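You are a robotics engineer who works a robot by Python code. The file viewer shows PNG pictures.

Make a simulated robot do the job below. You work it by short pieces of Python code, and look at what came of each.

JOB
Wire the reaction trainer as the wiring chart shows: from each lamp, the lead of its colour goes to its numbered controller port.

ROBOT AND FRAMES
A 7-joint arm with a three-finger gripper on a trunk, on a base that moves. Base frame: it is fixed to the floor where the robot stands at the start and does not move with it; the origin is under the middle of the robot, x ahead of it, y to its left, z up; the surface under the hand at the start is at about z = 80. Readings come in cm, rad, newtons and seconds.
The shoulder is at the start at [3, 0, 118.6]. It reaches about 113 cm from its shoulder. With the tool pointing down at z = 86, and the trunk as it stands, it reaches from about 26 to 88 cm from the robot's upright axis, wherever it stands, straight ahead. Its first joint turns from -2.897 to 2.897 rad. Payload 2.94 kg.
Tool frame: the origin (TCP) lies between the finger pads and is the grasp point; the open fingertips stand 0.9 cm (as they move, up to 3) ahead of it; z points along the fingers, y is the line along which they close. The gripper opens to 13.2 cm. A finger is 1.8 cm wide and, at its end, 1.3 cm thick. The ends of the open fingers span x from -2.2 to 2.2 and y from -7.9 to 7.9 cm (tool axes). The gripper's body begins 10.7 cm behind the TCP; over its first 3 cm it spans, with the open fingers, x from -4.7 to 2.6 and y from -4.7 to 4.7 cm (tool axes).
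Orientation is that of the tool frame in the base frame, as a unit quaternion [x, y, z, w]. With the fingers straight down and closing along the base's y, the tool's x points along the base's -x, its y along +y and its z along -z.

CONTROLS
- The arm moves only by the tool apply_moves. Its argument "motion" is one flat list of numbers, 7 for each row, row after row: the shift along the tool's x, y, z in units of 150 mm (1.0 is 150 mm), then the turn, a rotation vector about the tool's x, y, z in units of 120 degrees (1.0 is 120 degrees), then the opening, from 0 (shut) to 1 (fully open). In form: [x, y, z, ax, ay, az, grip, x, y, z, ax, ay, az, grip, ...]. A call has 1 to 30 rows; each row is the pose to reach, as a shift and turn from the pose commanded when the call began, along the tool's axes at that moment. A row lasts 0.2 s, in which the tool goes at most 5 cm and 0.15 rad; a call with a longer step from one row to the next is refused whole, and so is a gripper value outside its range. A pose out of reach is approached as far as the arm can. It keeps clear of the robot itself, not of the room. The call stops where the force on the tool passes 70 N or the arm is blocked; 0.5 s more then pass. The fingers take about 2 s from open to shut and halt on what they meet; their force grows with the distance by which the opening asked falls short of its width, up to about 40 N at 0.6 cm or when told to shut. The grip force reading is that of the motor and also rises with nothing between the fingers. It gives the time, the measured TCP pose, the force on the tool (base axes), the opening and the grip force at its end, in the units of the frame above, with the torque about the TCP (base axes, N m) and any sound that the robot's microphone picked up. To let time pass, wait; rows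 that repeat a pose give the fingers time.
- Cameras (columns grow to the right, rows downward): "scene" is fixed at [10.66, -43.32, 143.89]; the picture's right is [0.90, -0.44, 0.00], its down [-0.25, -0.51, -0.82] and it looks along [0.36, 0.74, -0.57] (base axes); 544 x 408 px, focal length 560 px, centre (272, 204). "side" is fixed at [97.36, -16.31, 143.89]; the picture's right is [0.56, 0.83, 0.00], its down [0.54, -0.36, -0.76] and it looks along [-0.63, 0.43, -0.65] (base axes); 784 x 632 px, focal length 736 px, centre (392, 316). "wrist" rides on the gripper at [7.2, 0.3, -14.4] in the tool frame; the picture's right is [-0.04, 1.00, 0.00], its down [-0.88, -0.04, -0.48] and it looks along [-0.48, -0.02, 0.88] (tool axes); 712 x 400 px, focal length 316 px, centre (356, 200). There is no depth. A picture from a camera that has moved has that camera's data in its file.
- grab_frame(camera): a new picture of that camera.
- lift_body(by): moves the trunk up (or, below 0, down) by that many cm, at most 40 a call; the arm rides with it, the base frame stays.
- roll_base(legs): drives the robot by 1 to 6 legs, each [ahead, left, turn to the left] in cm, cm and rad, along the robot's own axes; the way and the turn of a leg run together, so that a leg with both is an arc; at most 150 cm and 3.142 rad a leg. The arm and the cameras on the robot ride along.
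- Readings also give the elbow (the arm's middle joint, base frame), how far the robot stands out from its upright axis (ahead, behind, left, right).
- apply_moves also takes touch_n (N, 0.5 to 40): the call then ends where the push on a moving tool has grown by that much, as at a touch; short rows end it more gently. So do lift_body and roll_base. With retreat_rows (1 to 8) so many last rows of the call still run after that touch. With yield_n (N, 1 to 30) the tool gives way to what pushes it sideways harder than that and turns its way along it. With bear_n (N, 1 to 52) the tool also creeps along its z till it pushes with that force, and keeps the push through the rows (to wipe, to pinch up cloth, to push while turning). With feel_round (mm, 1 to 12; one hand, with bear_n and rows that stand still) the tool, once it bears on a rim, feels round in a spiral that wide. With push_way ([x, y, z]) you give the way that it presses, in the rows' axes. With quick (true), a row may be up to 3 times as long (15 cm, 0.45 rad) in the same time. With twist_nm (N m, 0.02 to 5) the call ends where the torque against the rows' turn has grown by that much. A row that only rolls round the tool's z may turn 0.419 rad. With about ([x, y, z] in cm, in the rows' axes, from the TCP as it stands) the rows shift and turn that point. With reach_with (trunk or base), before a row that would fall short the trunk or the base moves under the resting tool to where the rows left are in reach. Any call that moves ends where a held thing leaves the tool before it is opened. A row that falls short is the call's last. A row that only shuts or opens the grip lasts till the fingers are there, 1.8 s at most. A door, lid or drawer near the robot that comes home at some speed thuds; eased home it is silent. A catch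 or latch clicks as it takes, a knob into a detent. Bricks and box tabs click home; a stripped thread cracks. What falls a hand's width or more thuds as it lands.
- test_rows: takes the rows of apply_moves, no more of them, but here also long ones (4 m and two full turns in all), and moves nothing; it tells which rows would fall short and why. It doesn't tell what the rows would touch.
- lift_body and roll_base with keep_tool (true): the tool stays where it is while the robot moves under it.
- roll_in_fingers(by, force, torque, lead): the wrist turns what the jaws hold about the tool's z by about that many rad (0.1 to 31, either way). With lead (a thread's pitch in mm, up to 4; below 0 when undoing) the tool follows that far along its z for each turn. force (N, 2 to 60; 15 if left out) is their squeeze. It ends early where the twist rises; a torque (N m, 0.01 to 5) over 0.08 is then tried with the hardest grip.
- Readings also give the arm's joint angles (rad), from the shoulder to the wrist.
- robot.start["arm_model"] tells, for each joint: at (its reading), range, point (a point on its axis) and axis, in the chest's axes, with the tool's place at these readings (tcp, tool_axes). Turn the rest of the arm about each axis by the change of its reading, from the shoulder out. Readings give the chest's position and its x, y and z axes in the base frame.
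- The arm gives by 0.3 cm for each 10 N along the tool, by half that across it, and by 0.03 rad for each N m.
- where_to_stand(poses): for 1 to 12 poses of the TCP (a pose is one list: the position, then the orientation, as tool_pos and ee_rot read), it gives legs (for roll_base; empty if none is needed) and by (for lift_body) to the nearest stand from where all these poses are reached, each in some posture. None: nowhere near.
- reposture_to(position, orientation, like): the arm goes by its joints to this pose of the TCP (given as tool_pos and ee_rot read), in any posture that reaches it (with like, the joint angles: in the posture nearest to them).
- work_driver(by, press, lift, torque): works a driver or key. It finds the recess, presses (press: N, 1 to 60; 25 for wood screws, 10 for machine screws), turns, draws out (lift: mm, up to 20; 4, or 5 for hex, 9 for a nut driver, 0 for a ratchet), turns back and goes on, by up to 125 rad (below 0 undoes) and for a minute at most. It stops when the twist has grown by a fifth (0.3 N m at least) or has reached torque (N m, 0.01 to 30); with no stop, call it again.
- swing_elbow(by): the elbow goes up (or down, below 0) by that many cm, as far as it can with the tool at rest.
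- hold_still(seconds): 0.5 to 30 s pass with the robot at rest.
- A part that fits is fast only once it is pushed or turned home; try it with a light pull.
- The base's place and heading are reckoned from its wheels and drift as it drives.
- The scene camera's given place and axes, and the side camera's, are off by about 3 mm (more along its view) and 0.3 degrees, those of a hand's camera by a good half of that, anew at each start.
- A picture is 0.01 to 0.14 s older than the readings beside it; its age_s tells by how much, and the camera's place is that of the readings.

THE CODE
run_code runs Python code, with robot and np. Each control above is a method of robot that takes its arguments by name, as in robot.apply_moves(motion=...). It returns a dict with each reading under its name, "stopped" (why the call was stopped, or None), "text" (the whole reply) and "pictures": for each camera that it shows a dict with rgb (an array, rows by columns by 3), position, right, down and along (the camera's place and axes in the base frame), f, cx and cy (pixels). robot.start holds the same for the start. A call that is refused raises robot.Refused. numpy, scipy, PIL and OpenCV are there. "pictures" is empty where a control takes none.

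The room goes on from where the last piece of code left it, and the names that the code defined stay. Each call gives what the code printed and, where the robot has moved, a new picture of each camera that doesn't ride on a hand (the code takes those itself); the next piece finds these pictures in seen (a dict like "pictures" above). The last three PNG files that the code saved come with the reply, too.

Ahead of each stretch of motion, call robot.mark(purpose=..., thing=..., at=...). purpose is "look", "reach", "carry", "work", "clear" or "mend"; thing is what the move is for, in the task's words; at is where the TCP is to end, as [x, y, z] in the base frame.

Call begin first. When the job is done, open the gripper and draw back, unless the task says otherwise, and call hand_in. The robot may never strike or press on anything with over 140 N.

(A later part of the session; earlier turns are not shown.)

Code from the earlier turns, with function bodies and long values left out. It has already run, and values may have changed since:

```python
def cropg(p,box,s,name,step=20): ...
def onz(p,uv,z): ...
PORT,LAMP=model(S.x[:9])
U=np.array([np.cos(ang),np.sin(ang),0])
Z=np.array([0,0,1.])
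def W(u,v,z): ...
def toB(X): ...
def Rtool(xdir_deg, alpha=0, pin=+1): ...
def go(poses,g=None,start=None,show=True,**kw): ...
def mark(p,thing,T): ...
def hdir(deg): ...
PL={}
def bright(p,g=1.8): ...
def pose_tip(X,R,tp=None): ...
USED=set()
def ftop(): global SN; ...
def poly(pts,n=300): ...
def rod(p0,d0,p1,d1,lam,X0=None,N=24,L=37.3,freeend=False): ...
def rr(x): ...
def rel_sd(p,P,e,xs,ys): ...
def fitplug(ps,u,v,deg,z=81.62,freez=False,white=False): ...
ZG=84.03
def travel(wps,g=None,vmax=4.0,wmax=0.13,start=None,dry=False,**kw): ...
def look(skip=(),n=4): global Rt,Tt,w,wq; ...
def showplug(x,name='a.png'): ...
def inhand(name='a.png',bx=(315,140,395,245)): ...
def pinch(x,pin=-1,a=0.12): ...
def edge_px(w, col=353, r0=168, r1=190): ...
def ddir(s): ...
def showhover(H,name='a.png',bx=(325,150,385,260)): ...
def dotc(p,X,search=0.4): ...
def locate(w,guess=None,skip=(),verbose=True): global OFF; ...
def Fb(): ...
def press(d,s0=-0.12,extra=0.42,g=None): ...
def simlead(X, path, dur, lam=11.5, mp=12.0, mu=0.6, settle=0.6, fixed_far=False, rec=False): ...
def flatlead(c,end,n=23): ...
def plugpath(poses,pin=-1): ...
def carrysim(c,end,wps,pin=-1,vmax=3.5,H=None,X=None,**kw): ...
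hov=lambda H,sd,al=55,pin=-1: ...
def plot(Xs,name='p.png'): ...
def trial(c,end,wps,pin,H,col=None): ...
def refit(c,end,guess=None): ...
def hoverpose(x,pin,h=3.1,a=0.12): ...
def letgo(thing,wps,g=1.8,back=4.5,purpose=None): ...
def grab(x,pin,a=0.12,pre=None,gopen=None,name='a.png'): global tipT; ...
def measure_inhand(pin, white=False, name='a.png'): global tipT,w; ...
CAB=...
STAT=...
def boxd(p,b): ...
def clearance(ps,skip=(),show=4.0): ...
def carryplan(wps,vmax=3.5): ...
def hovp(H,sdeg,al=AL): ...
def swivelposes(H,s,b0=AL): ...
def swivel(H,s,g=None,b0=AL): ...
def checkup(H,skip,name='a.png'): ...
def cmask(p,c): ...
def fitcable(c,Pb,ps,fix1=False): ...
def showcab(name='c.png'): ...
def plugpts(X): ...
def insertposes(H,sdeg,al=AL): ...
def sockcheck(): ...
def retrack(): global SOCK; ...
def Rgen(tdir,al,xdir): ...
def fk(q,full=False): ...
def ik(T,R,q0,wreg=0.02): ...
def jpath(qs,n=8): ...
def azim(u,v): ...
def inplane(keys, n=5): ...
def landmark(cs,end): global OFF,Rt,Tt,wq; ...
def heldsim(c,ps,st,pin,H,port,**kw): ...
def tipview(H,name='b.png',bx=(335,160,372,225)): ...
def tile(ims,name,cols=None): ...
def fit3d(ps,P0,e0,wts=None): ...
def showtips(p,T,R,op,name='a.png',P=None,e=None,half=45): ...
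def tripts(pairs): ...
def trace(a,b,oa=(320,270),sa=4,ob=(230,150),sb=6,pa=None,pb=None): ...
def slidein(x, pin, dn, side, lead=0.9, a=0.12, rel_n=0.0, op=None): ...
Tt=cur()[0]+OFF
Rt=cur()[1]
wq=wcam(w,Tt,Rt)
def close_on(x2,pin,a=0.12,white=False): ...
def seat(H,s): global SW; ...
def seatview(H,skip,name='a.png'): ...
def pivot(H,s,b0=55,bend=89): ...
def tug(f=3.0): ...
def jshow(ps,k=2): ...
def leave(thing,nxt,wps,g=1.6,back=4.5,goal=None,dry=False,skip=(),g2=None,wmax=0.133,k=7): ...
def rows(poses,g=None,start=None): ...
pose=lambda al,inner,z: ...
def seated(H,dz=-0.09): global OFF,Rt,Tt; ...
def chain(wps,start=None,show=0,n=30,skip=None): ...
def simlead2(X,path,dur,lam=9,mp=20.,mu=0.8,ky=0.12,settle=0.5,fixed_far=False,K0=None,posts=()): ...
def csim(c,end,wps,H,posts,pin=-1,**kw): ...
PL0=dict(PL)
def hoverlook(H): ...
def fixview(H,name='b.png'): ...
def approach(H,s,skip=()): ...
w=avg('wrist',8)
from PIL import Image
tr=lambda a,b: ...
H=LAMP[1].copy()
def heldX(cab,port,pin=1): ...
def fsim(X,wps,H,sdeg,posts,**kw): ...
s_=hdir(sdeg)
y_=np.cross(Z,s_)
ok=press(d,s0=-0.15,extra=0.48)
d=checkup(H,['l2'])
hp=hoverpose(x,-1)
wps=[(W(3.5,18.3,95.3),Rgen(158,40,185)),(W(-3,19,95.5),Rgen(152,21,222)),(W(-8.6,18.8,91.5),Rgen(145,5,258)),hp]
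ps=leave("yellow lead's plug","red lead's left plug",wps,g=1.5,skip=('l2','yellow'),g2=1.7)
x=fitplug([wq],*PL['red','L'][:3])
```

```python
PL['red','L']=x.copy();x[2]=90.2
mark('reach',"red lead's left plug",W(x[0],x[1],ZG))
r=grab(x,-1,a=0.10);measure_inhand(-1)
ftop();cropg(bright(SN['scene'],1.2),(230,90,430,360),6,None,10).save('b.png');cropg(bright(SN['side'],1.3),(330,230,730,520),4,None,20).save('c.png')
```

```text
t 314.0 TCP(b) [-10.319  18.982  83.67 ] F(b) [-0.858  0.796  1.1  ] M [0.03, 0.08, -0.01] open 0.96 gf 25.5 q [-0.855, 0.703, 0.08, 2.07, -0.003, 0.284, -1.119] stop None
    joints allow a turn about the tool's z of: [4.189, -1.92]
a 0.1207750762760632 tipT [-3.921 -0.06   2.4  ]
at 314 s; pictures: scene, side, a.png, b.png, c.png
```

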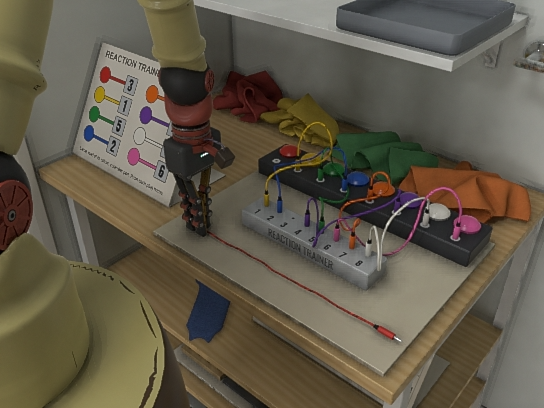

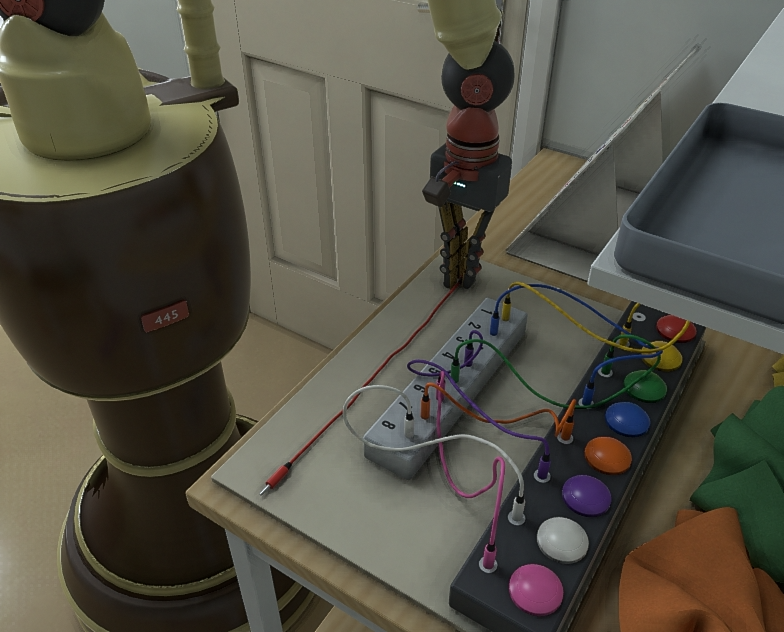

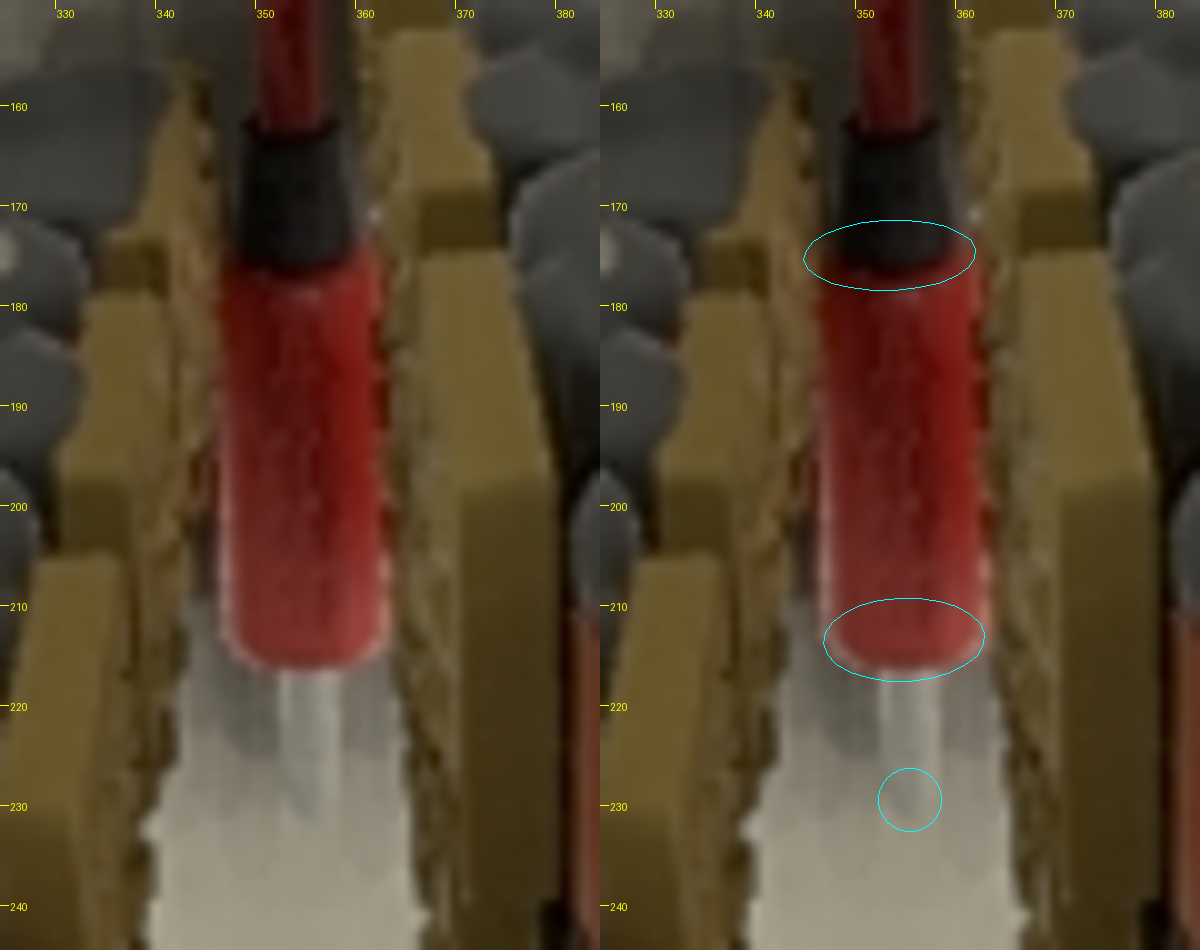

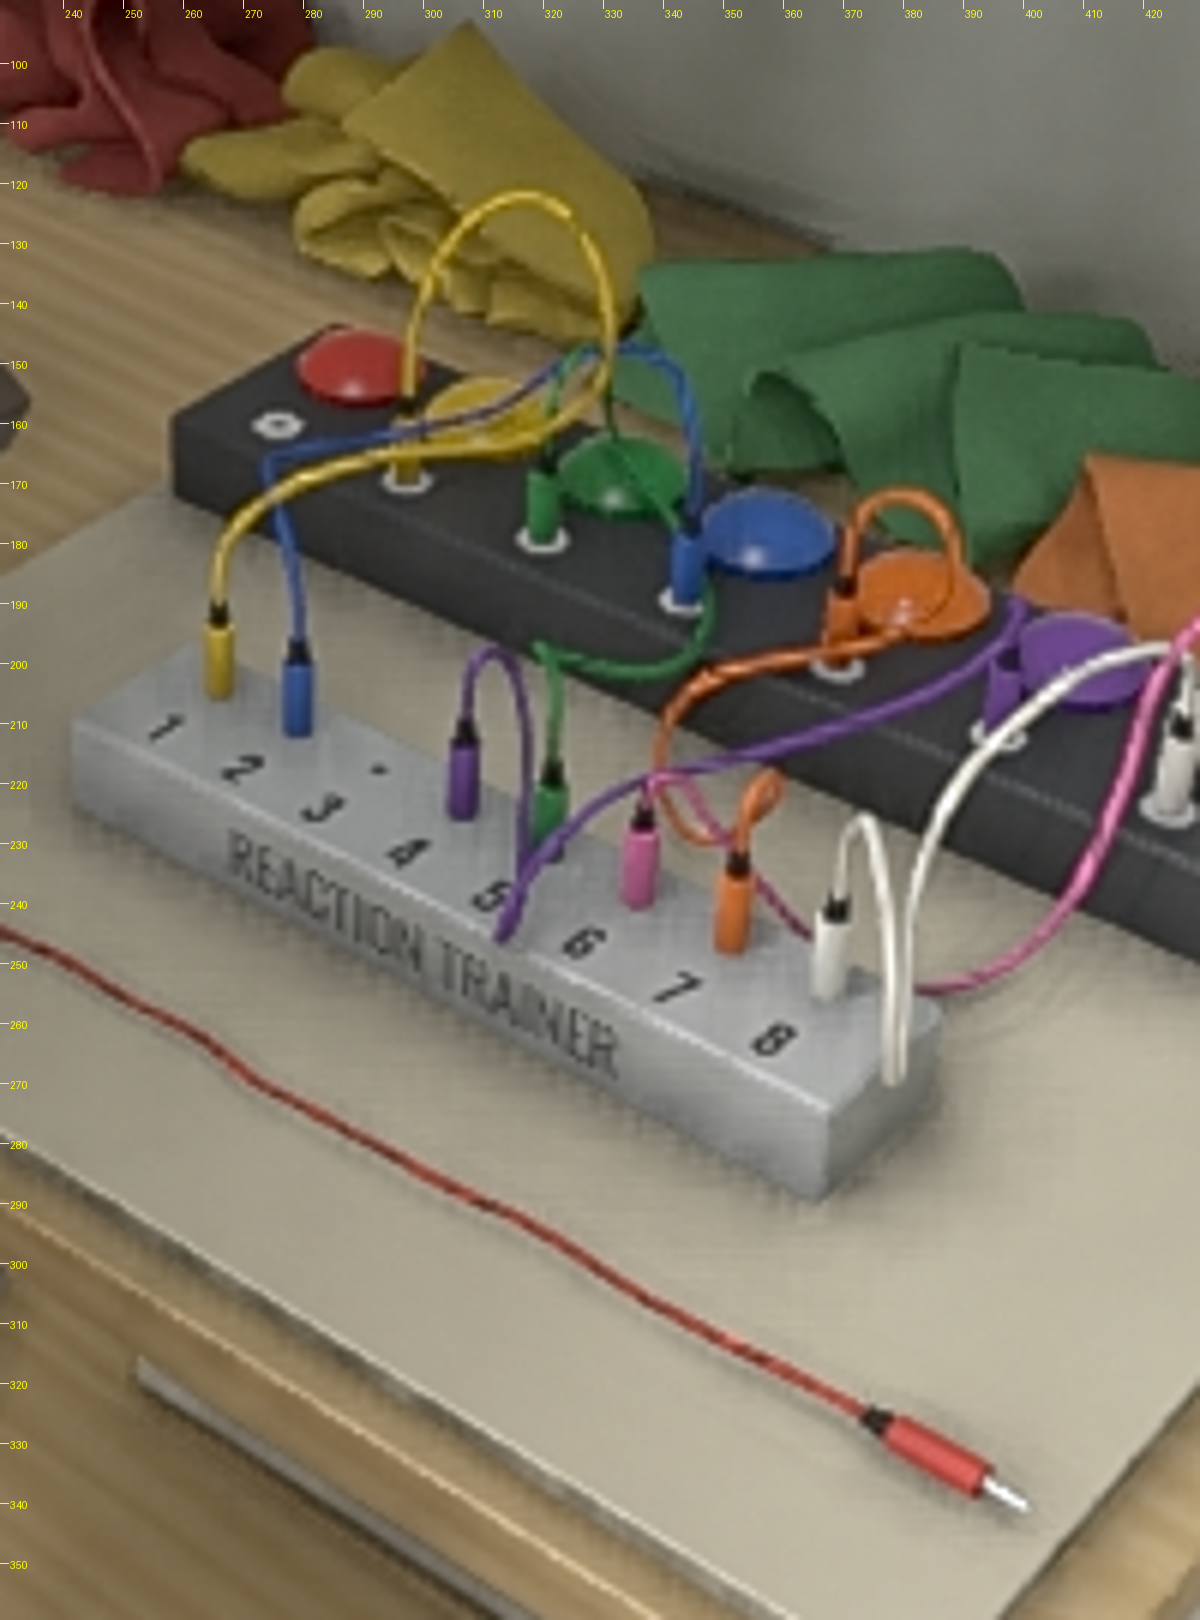

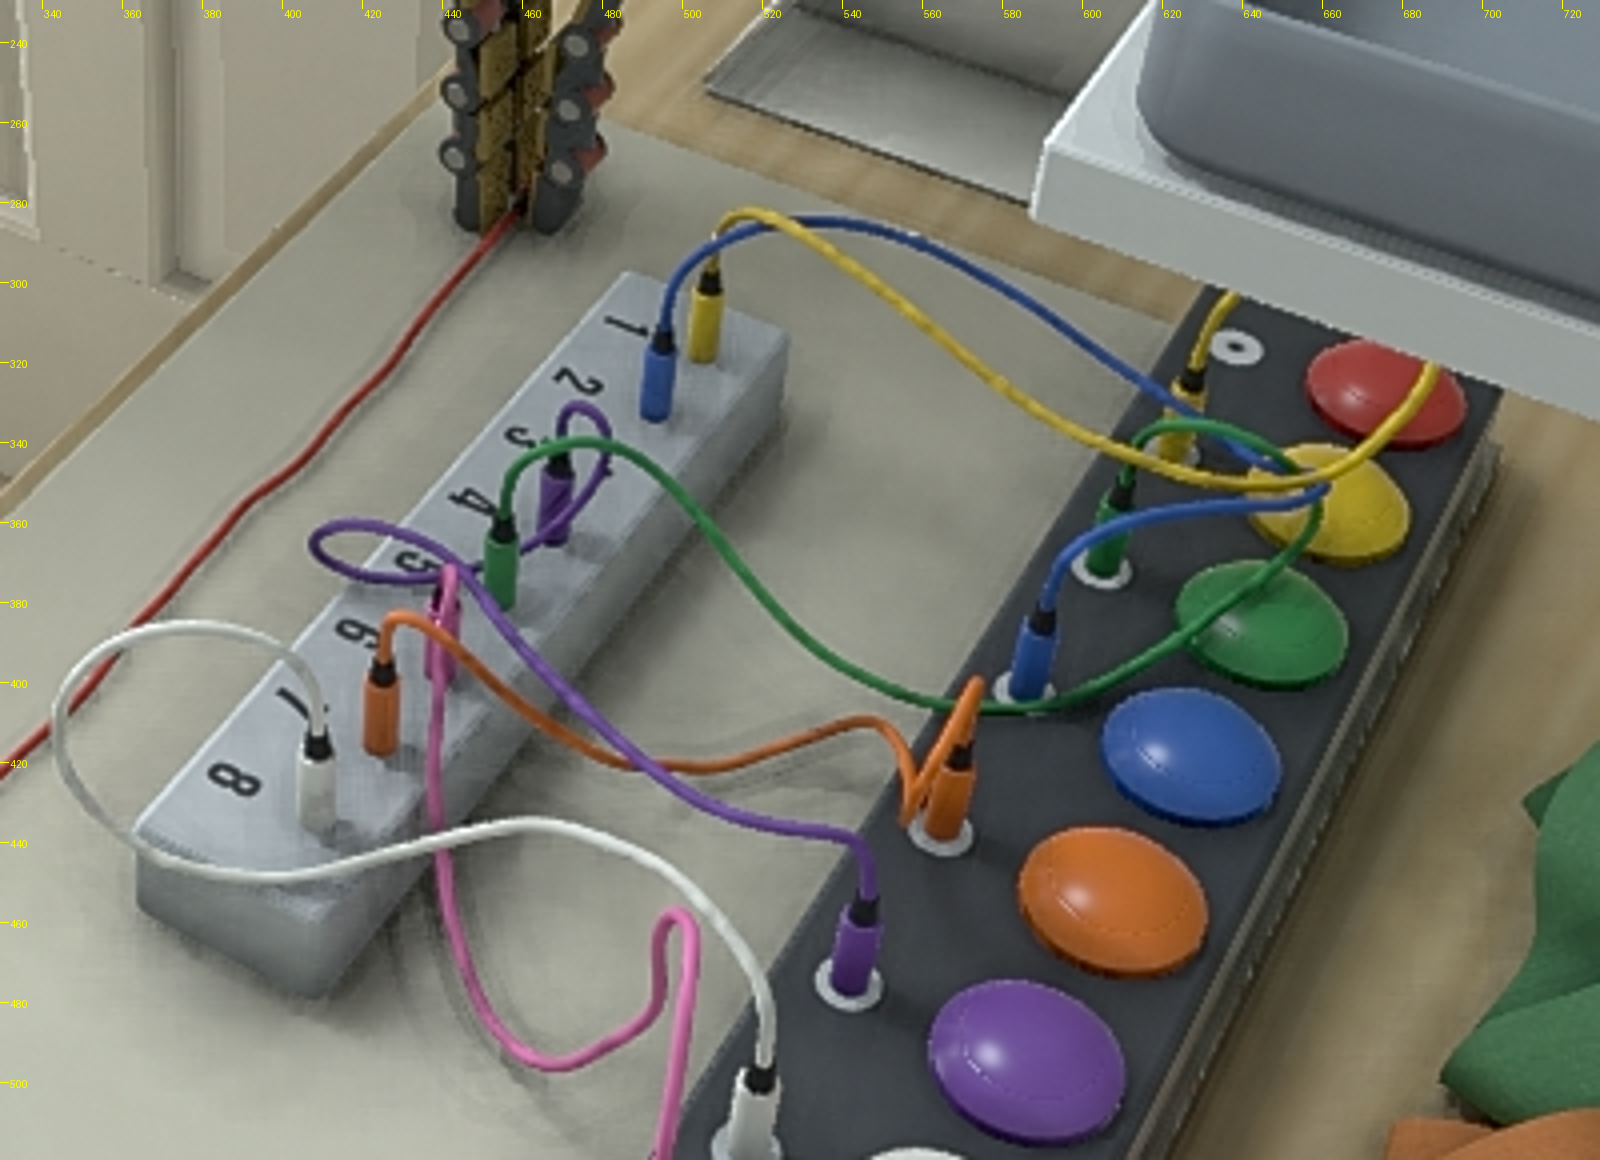

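```python
tr2=lambda a,b:trace(a,b,oa=(330,230),sa=4,ob=(230,90),sb=6)
CAB['yellow']=tr2([(710,270),(718,232),(745,212),(790,228),(870,280),(960,350),(1050,415),(1150,460),(1250,483),(1330,475),(1390,430),(1432,370),(1450,300),(1420,235),(1340,210),(1270,250),(1230,300),(1205,335),(1195,368)],
 [(217,605),(222,550),(250,510),(310,475),(390,455),(470,448),(540,432),(595,392),(612,330),(600,265),(570,212),(525,194),(470,215),(430,275),(412,335),(408,398)])
CAB['blue']=tr2([(663,330),(675,280),(715,245),(780,222),(850,223),(930,248),(1020,295),(1110,360),(1200,420),(1270,465),(1325,485),(1280,500),(1180,510),(1100,530),(1060,562),(1045,605)],
 [(300,638),(295,570),(275,510),(267,468),(300,448),(380,435),(450,420),(510,395),(560,365),(615,345),(665,355),(688,400),(697,460),(695,515)])
print(CAB['yellow'][::4].round(1),CAB['blue'][::4].round(1))
tipT=np.array([-3.86,-0.06,2.4]);H=PORT[2].copy()
uv=dotc(SN['scene'],H,0.5);print('scene p3',toB(onz(SN['scene'],uv,H[2])) if uv is not None else None,toB(H))
for sd in (160,165,170,175,180):
    print(sd,end=' ');ip=insertposes(H,sd);clearance(ip,(),show=3)
```

```text
len 39.7 err 0.22
len 37.0 err 0.1
[[-0.3 11.2 88.3]
 [ 1.8 10.4 91.4]
 [ 5.1  9.  91.7]
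 [ 9.   8.7 90.4]
 [12.9  8.1 89.9]
 [16.8  9.1 89.6]
 [19.5 11.3 91.4]
 [19.2 14.5 93.5]
 [15.9 13.8 94.8]
 [14.1 14.8 91.3]] [[-0.2  7.9 88.4]
 [ 1.1  9.8 90.8]
 [ 3.8 12.5 90.5]
 [ 6.8 14.2 89.1]
 [10.4 14.1 88.1]
 [14.1 13.8 87.1]
 [17.7 12.8 87.4]
 [18.4  9.9 89.6]
 [17.   6.6 90.8]
 [14.3  3.9 90.7]]
scene p3 [-0.16   4.756 84.708] [-0.075  4.758 84.708]
160 {'blue': (0.5, 'thumb2', 5.0), 'purple': (0.6, 'fing2', 0.5), 'panel': (0.3, 'fing', 5.0), 'p2': (0.4, 'thumb2', 5.0), 'p4': (0.7, 'fing', 0.0)}
165 {'blue': (0.6, 'thumb2', 5.0), 'purple': (0.6, 'fing2', 0.0), 'panel': (0.3, 'fing', 5.0), 'p2': (0.5, 'thumb2', 2.5), 'p4': (0.7, 'fing2', 1.0)}
170 {'blue': (0.6, 'thumb2', 2.0), 'purple': (0.7, 'fing2', 0.5), 'panel': (0.3, 'fing', 5.0), 'p2': (0.6, 'thumb2', 2.5), 'p4': (0.6, 'fing2', 1.0)}
175 {'blue': (0.7, 'thumb2', 2.0), 'purple': (0.7, 'fing2', 0.5), 'panel': (0.3, 'fing', 5.0), 'p2': (0.5, 'thumb2', 1.5), 'p4': (0.6, 'fing2', 1.0)}
180 {'blue': (0.7, 'thumb2', 1.0), 'purple': (0.7, 'fing2', 0.5), 'yellow': (2.9, 'thumb2', 0.0), 'panel': (0.3, 'fing', 5.0), 'p2': (0.5, 'thumb2', 1.0), 'p4': (0.5, 'fing2', 1.0)}
at 314 s; pictures: none, as the robot has not moved
```

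```python
H=PORT[2]-U*0.04;sdeg=171;s_=hdir(sdeg);y_=np.cross(Z,s_);hp=hovp(H,sdeg);hp=(hp[0]+Z*0.6,hp[1]);print(toB(hp[0]))
posts=[(0,7.94,90,1.0),(0,1.6,89,1.0),(0,-1.6,90,1.),(0,-4.8,89,1.),(0,-8,89,1.),(0,-11.1,91,1.),(-4,-3.5,87,1.)]
PL0['red','L']=PL['red','L'].copy();PL0['red','R']=PL['red','R'].copy()
A=[(W(-10,18.7,91),Rtool(102,15,-1)),(W(-7.5,15,97),Rtool(130,35,-1)),(W(-2.5,6.5,96.5),Rtool(162,52,-1))]
Bp=[(W(-10,18.7,92),Rtool(102,15,-1)),(W(-6,16,100),Rtool(130,35,-1)),(W(-1.5,7,98),Rtool(162,52,-1))]
res=[]
for wp,c in((A,'red'),(Bp,'orange')):
    for lam in (7,8.5,10):
        X,K=csim('red','L',wp+[hp]+insertposes(H,sdeg)[1:],H,posts,lam=lam,ky=0.3);res.append((X,c));print(c,lam,X[-2].round(1),X[-1].round(1))
    ps,st_=carryplan(wp+[hp]);clearance(ps,(),show=4);print(len(ps))
plot(res)
```

```text
[ 0.538  4.594 90.753]
red 7 [-10.  -18.2  81.6] [-10.  -21.5  81.6]
red 8.5 [ -9.8 -18.1  81.6] [-10.1 -21.5  81.6]
red 10 [ -9.8 -18.2  81.6] [-10.2 -21.5  81.6]
{'blue': (1.2, 'thumb2', 16.0), 'purple': (0.7, 'fing2', 16.0), 'green': (3.3, 'fing2', 16.0), 'yellow': (2.7, 'thumb2', 15.5), 'panel': (2.6, 'fing', 16.0), 'p2': (1.9, 'thumb2', 16.0), 'p4': (1.0, 'fing2', 16.0), 'p5': (3.7, 'fing2', 16.0)}
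17
orange 7 [ -9.5 -15.9  81.6] [-10.1 -19.2  81.6]
orange 8.5 [ -9.3 -15.6  81.6] [ -9.9 -18.9  81.6]
orange 10 [ -9.5 -15.9  81.7] [ -9.8 -19.2  81.6]
{'blue': (1.2, 'thumb2', 17.0), 'purple': (0.7, 'fing2', 17.0), 'green': (3.3, 'fing2', 17.0), 'yellow': (2.6, 'thumb2', 16.0), 'panel': (2.6, 'fing', 17.0), 'p2': (1.9, 'thumb2', 17.0), 'p4': (1.0, 'fing2', 17.0), 'p5': (3.7, 'fing2', 17.0)}
18
at 314 s; pictures: p.png
```

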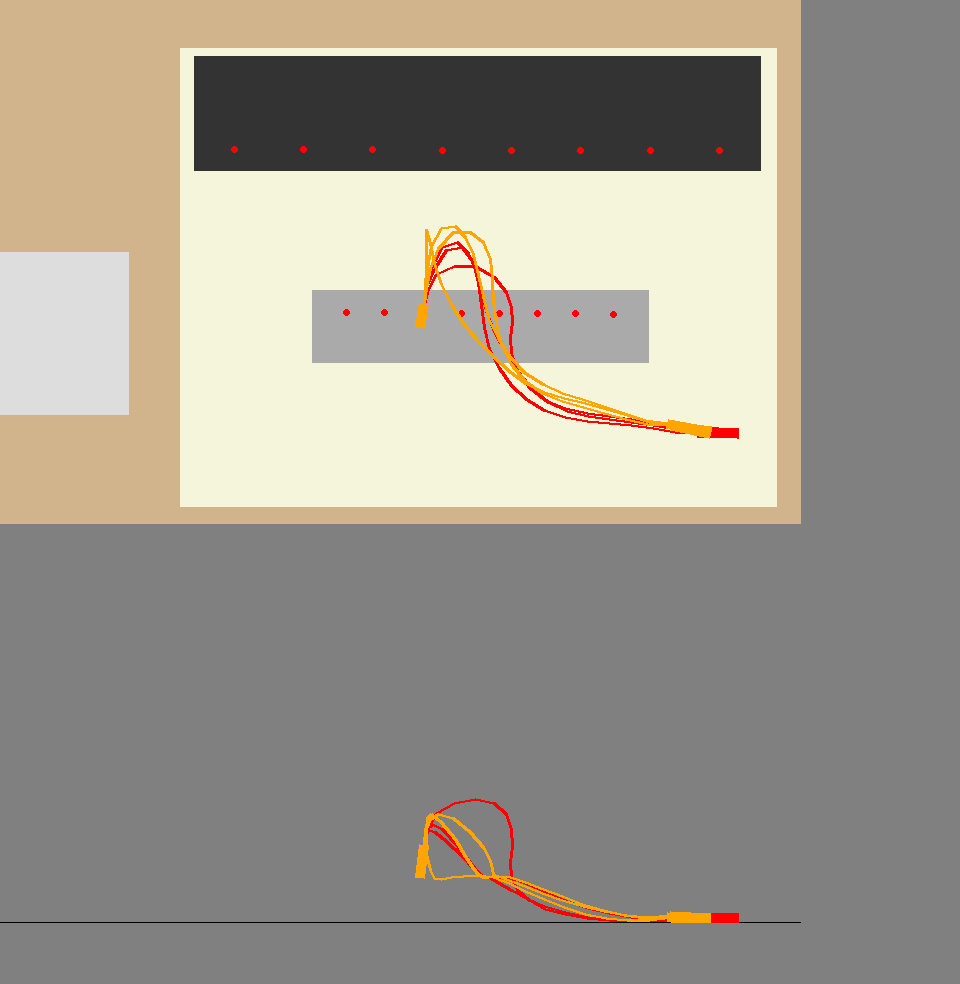

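```python
A=[(W(-10,18.7,91.3),Rtool(102,15,-1)),(W(-7.3,15.3,97.8),Rtool(130,35,-1)),(W(-2.2,6,96.8),Rtool(164,52,-1))]
ps,st_=carryplan(A+[hp]);print(len(ps),robot.test_rows(motion=rows(ps,start=st_))['text']);print([toB(p[0]).round(1) for p in ps[-5:]])
mark('carry',"red lead's plug to port 3",hp[0]);r=go(ps,start=st_)
OFF=W(-0.03,-0.2,0.15)-W(0,0,0)
hoverlook(H);fixview(H)
```

```text
18 every row is in reach
[array([-3.3,  7. , 97.1]), array([-2. ,  5.9, 96.7]), array([-0.5,  5.1, 93.8]), array([ 0.2,  4.8, 91.8]), array([ 0.5,  4.6, 90.8])]
t 318.3 TCP(b) [ 0.455  4.799 90.72 ] F(b) [-0.238  0.209  0.1  ] M [-0.02, 0.01, -0.04] open 0.96 gf 26.2 q [-0.719, 0.567, 0.394, 2.231, -2.677, 1.005, 0.031] stop None
    joints allow a turn about the tool's z of: [2.967, -2.967]
loc ['p3', 'l1'] dx [ 0.033  0.073 -0.003 -0.001  0.     0.004] res 0.14 TCP [ 0.483  4.653 90.867] off(b) [ 0.028 -0.146  0.147]
tip-hole [-0.33, -0.05, 1.62]
at 319 s; pictures: scene, side, a.png, w.png, b.png
```

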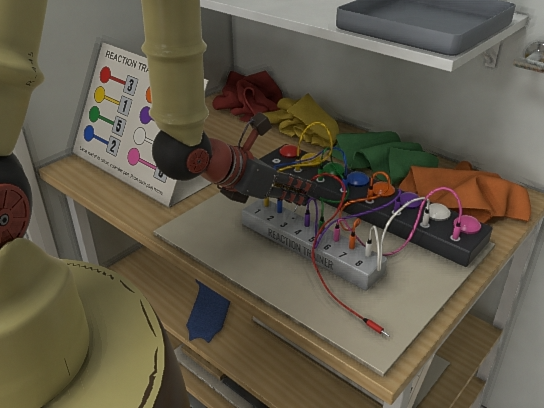

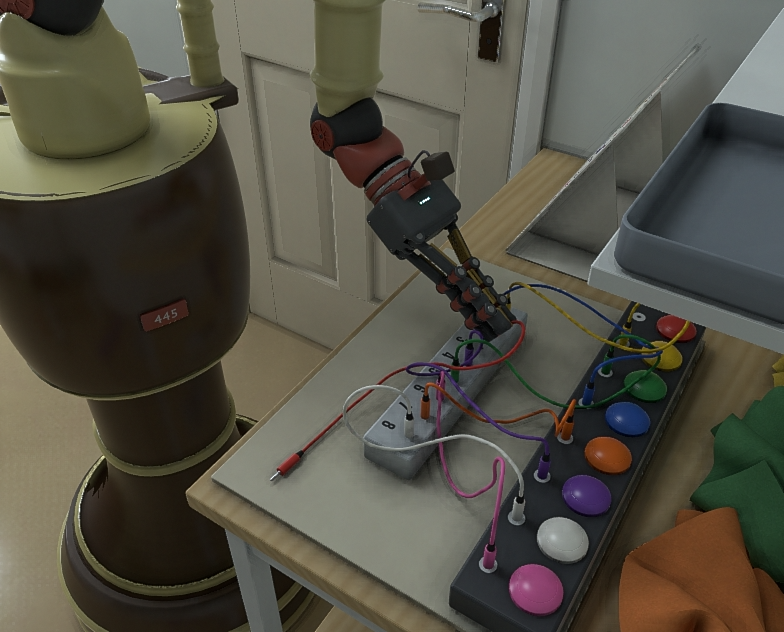

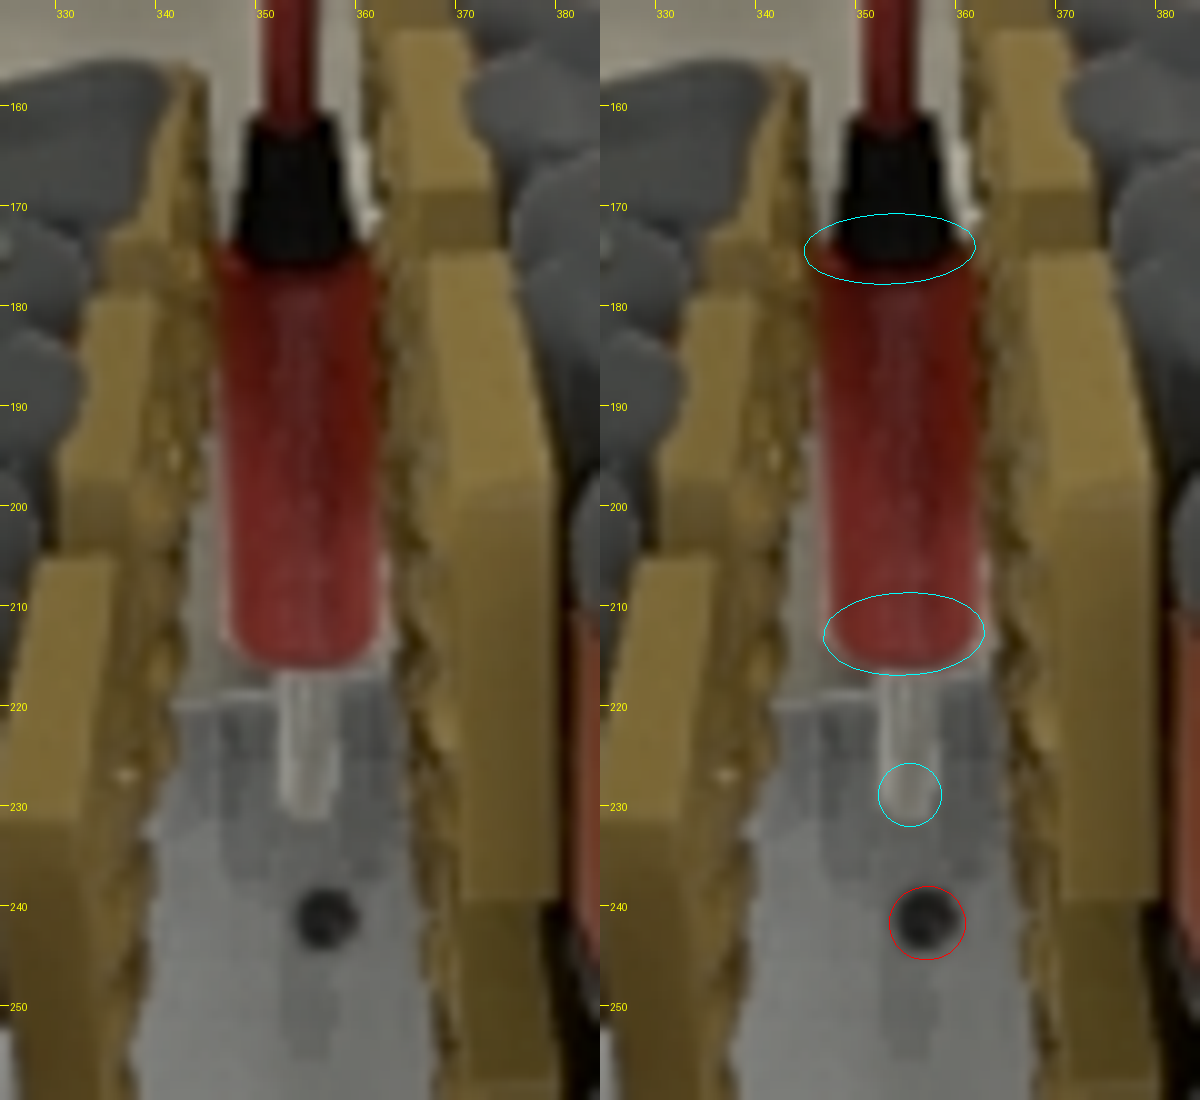

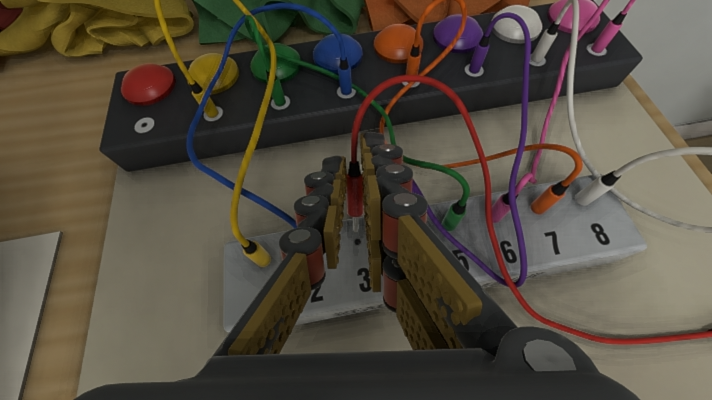

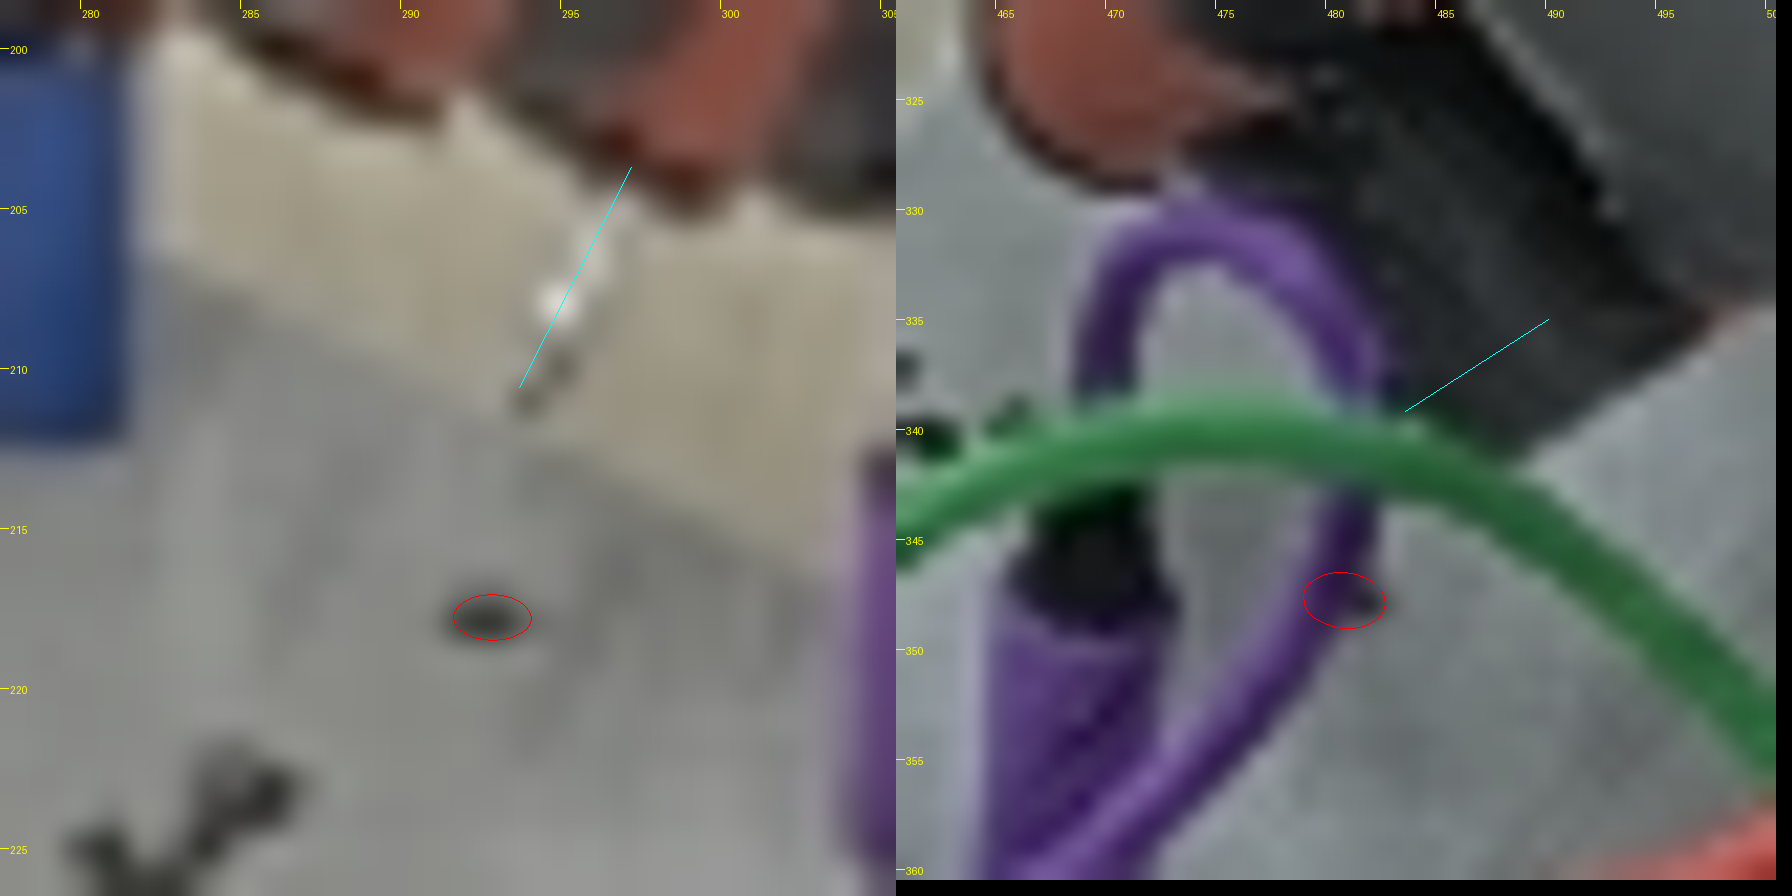

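```python
H=PORT[2].copy();tipT=np.array([-3.85,-0.07,2.4])
mark('work',"red lead's plug into port 3",insertposes(H,sdeg)[-1][0])
approach(H+s_*0.08-Z*0.05,s_);print('tip-hole',[round(float((Tt+Rt@tipT-H)@a),2) for a in(s_,y_,Z)]);showhover(H,bx=(325,150,385,260));fixview(H)
```

```text
t 319.5 TCP(b) [ 0.287  4.761 89.4  ] F(b) [ 0.029 -0.446 -0.8  ] M [0.02, -0.03, -0.02] open 0.96 gf 25.7 q [-0.717, 0.592, 0.41, 2.211, -2.684, 1.025, 0.042] stop None
    joints allow a turn about the tool's z of: [2.967, -2.967]
loc ['l1'] dx [ 0.052  0.024  0.063  0.001 -0.    -0.   ] res 0.03 TCP [ 0.373  4.617 89.61 ] off(b) [ 0.086 -0.143  0.21 ]
tip-hole [-0.28, -0.01, 0.42]
tip-hole [-0.2, -0.01, 0.37]
at 320 s; pictures: scene, side, a.png, b.png
```

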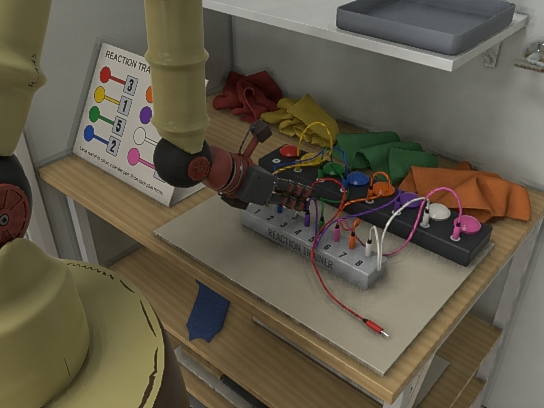

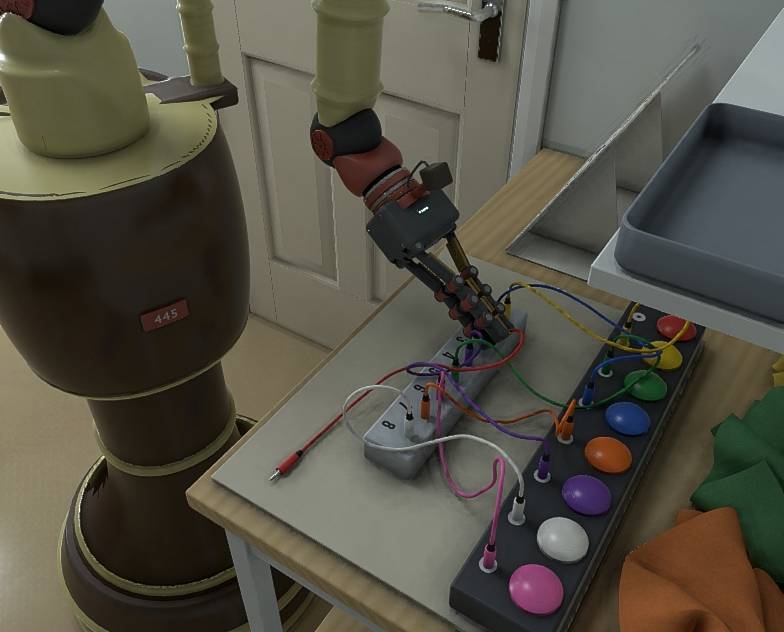

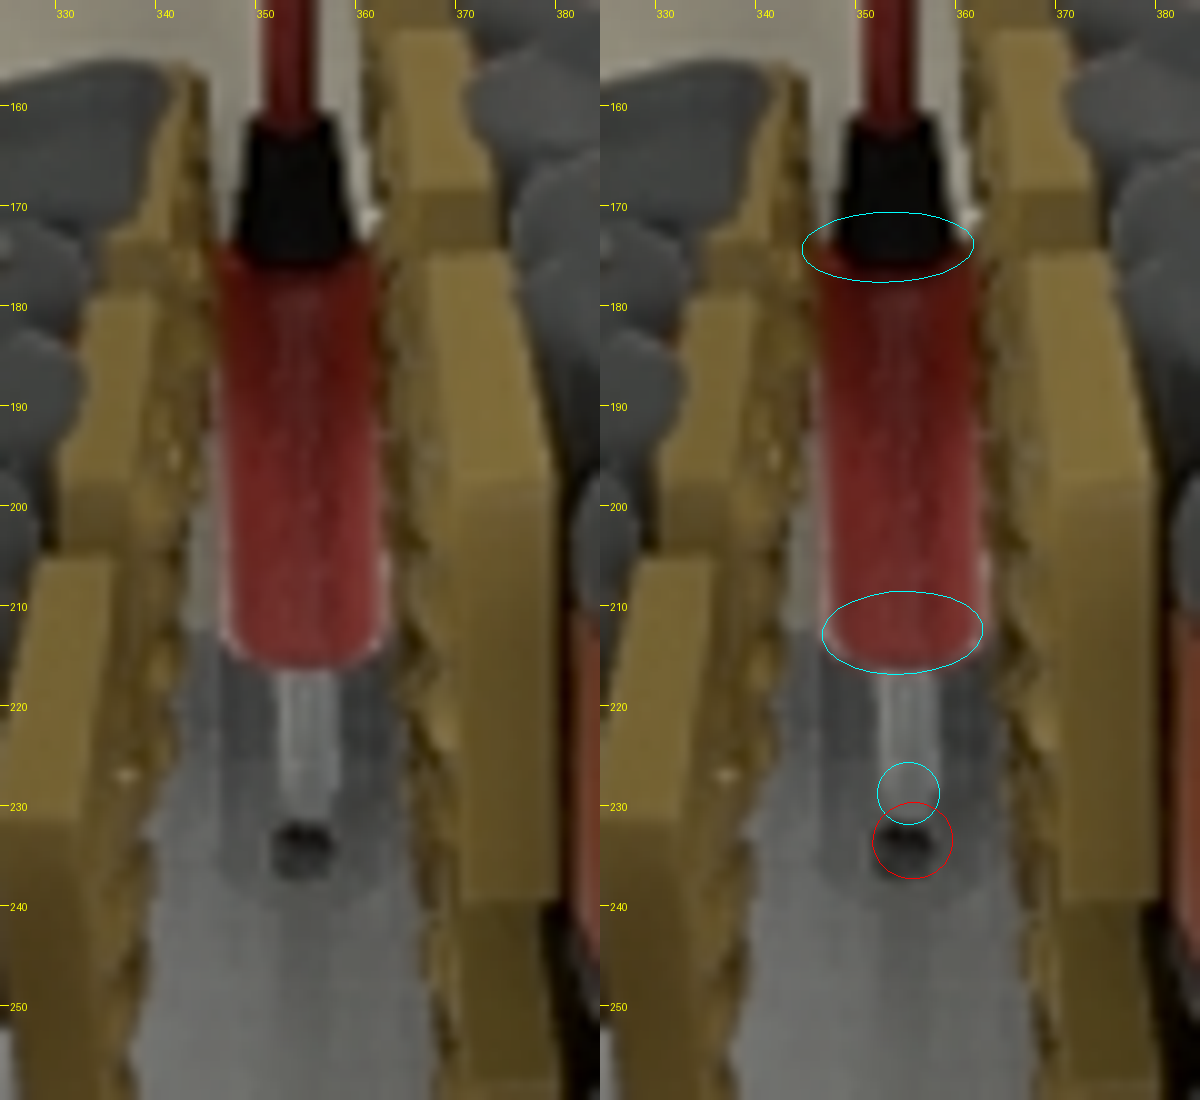

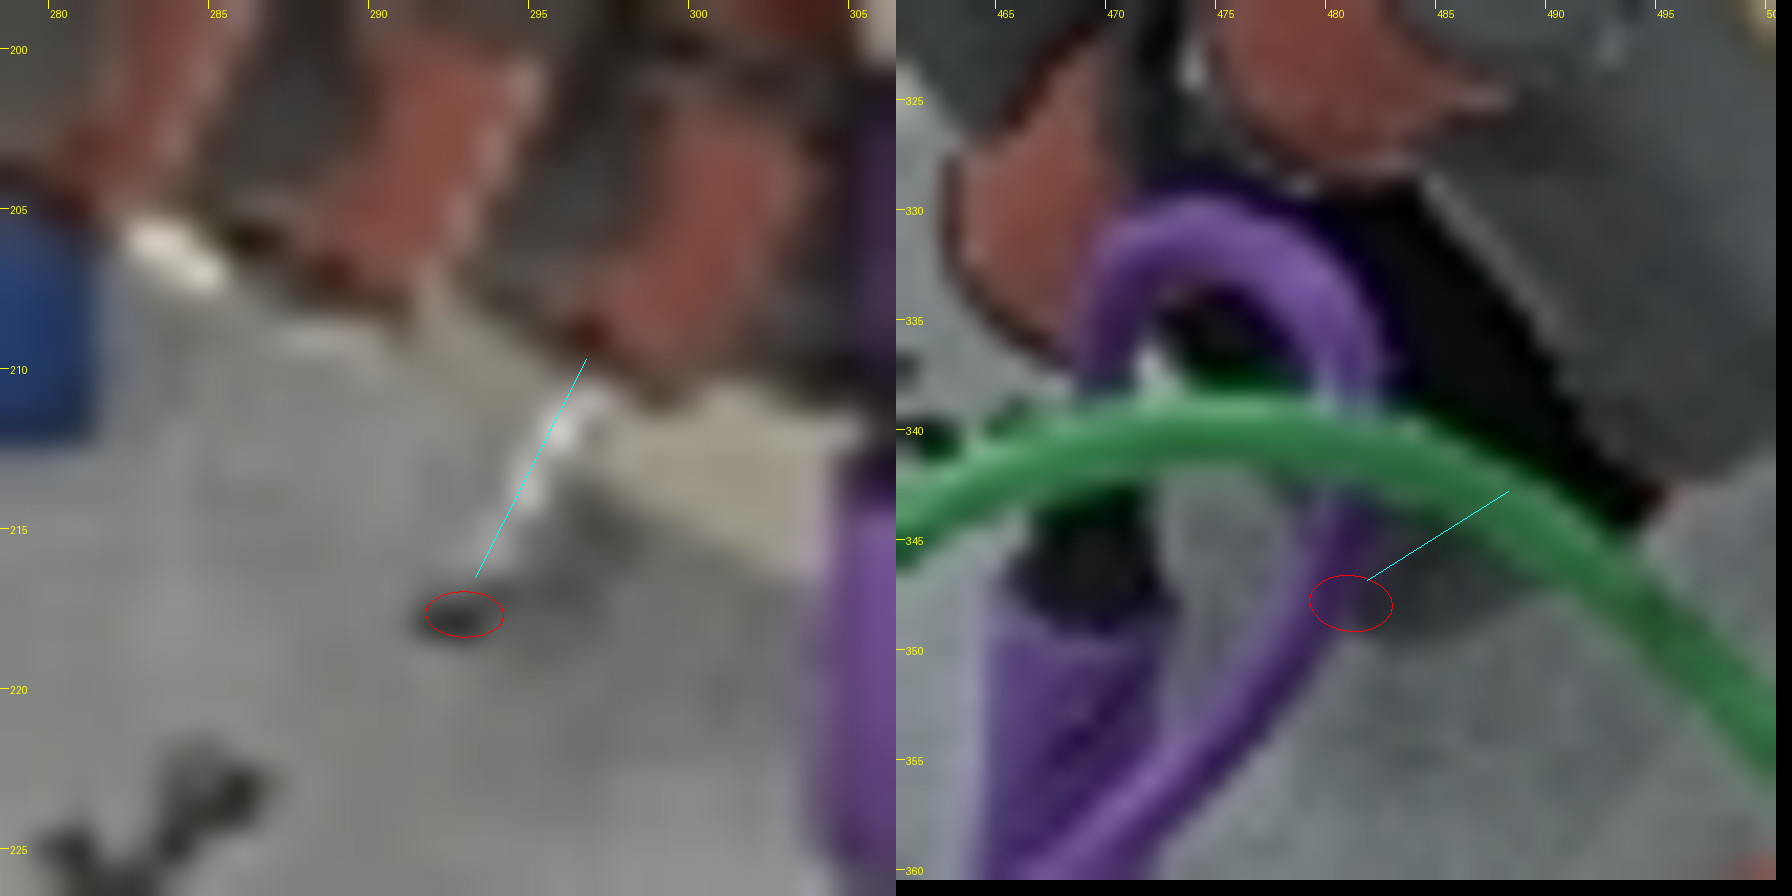

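```python
H2=onz(wq,(354.7,234.6),H[2]);print((H2-H)@s_,(H2-H)@y_);H=H2.copy()
tip0=Tt+Rt@tipT;g=H-s_*0.02
tips=[g+Z*0.3-s_*0.08,g+Z*0.15-s_*0.02,g-Z*0.02,g-Z*0.18+s_*0.03,g-Z*0.27+s_*0.04]
r=go([pose_tip(t,Rt) for t in tips],start=(Tt,Rt),touch_n=8);seatview(H,['p3']);fixview(H)
```

```text
0.06798397108088139 -0.07240120566634153
t 321.0 TCP(b) [ 0.122  4.831 89.08 ] F(b) [0.006 1.3   4.   ] M [0.09, 0.03, -0.01] open 0.96 gf 26.0 q [-0.723, 0.6, 0.419, 2.21, -2.684, 1.04, 0.052] stop None
    joints allow a turn about the tool's z of: [2.967, -2.967]
loc ['l1'] dx [-0.108  0.005 -0.072 -0.001  0.     0.001] res 0.04 TCP [ 0.11   4.734 89.218] off(b) [-0.012 -0.097  0.138]
tip-hole [-0.01, -0.02, -0.02]
at 321 s; pictures: scene, side, a.png, b.png
```

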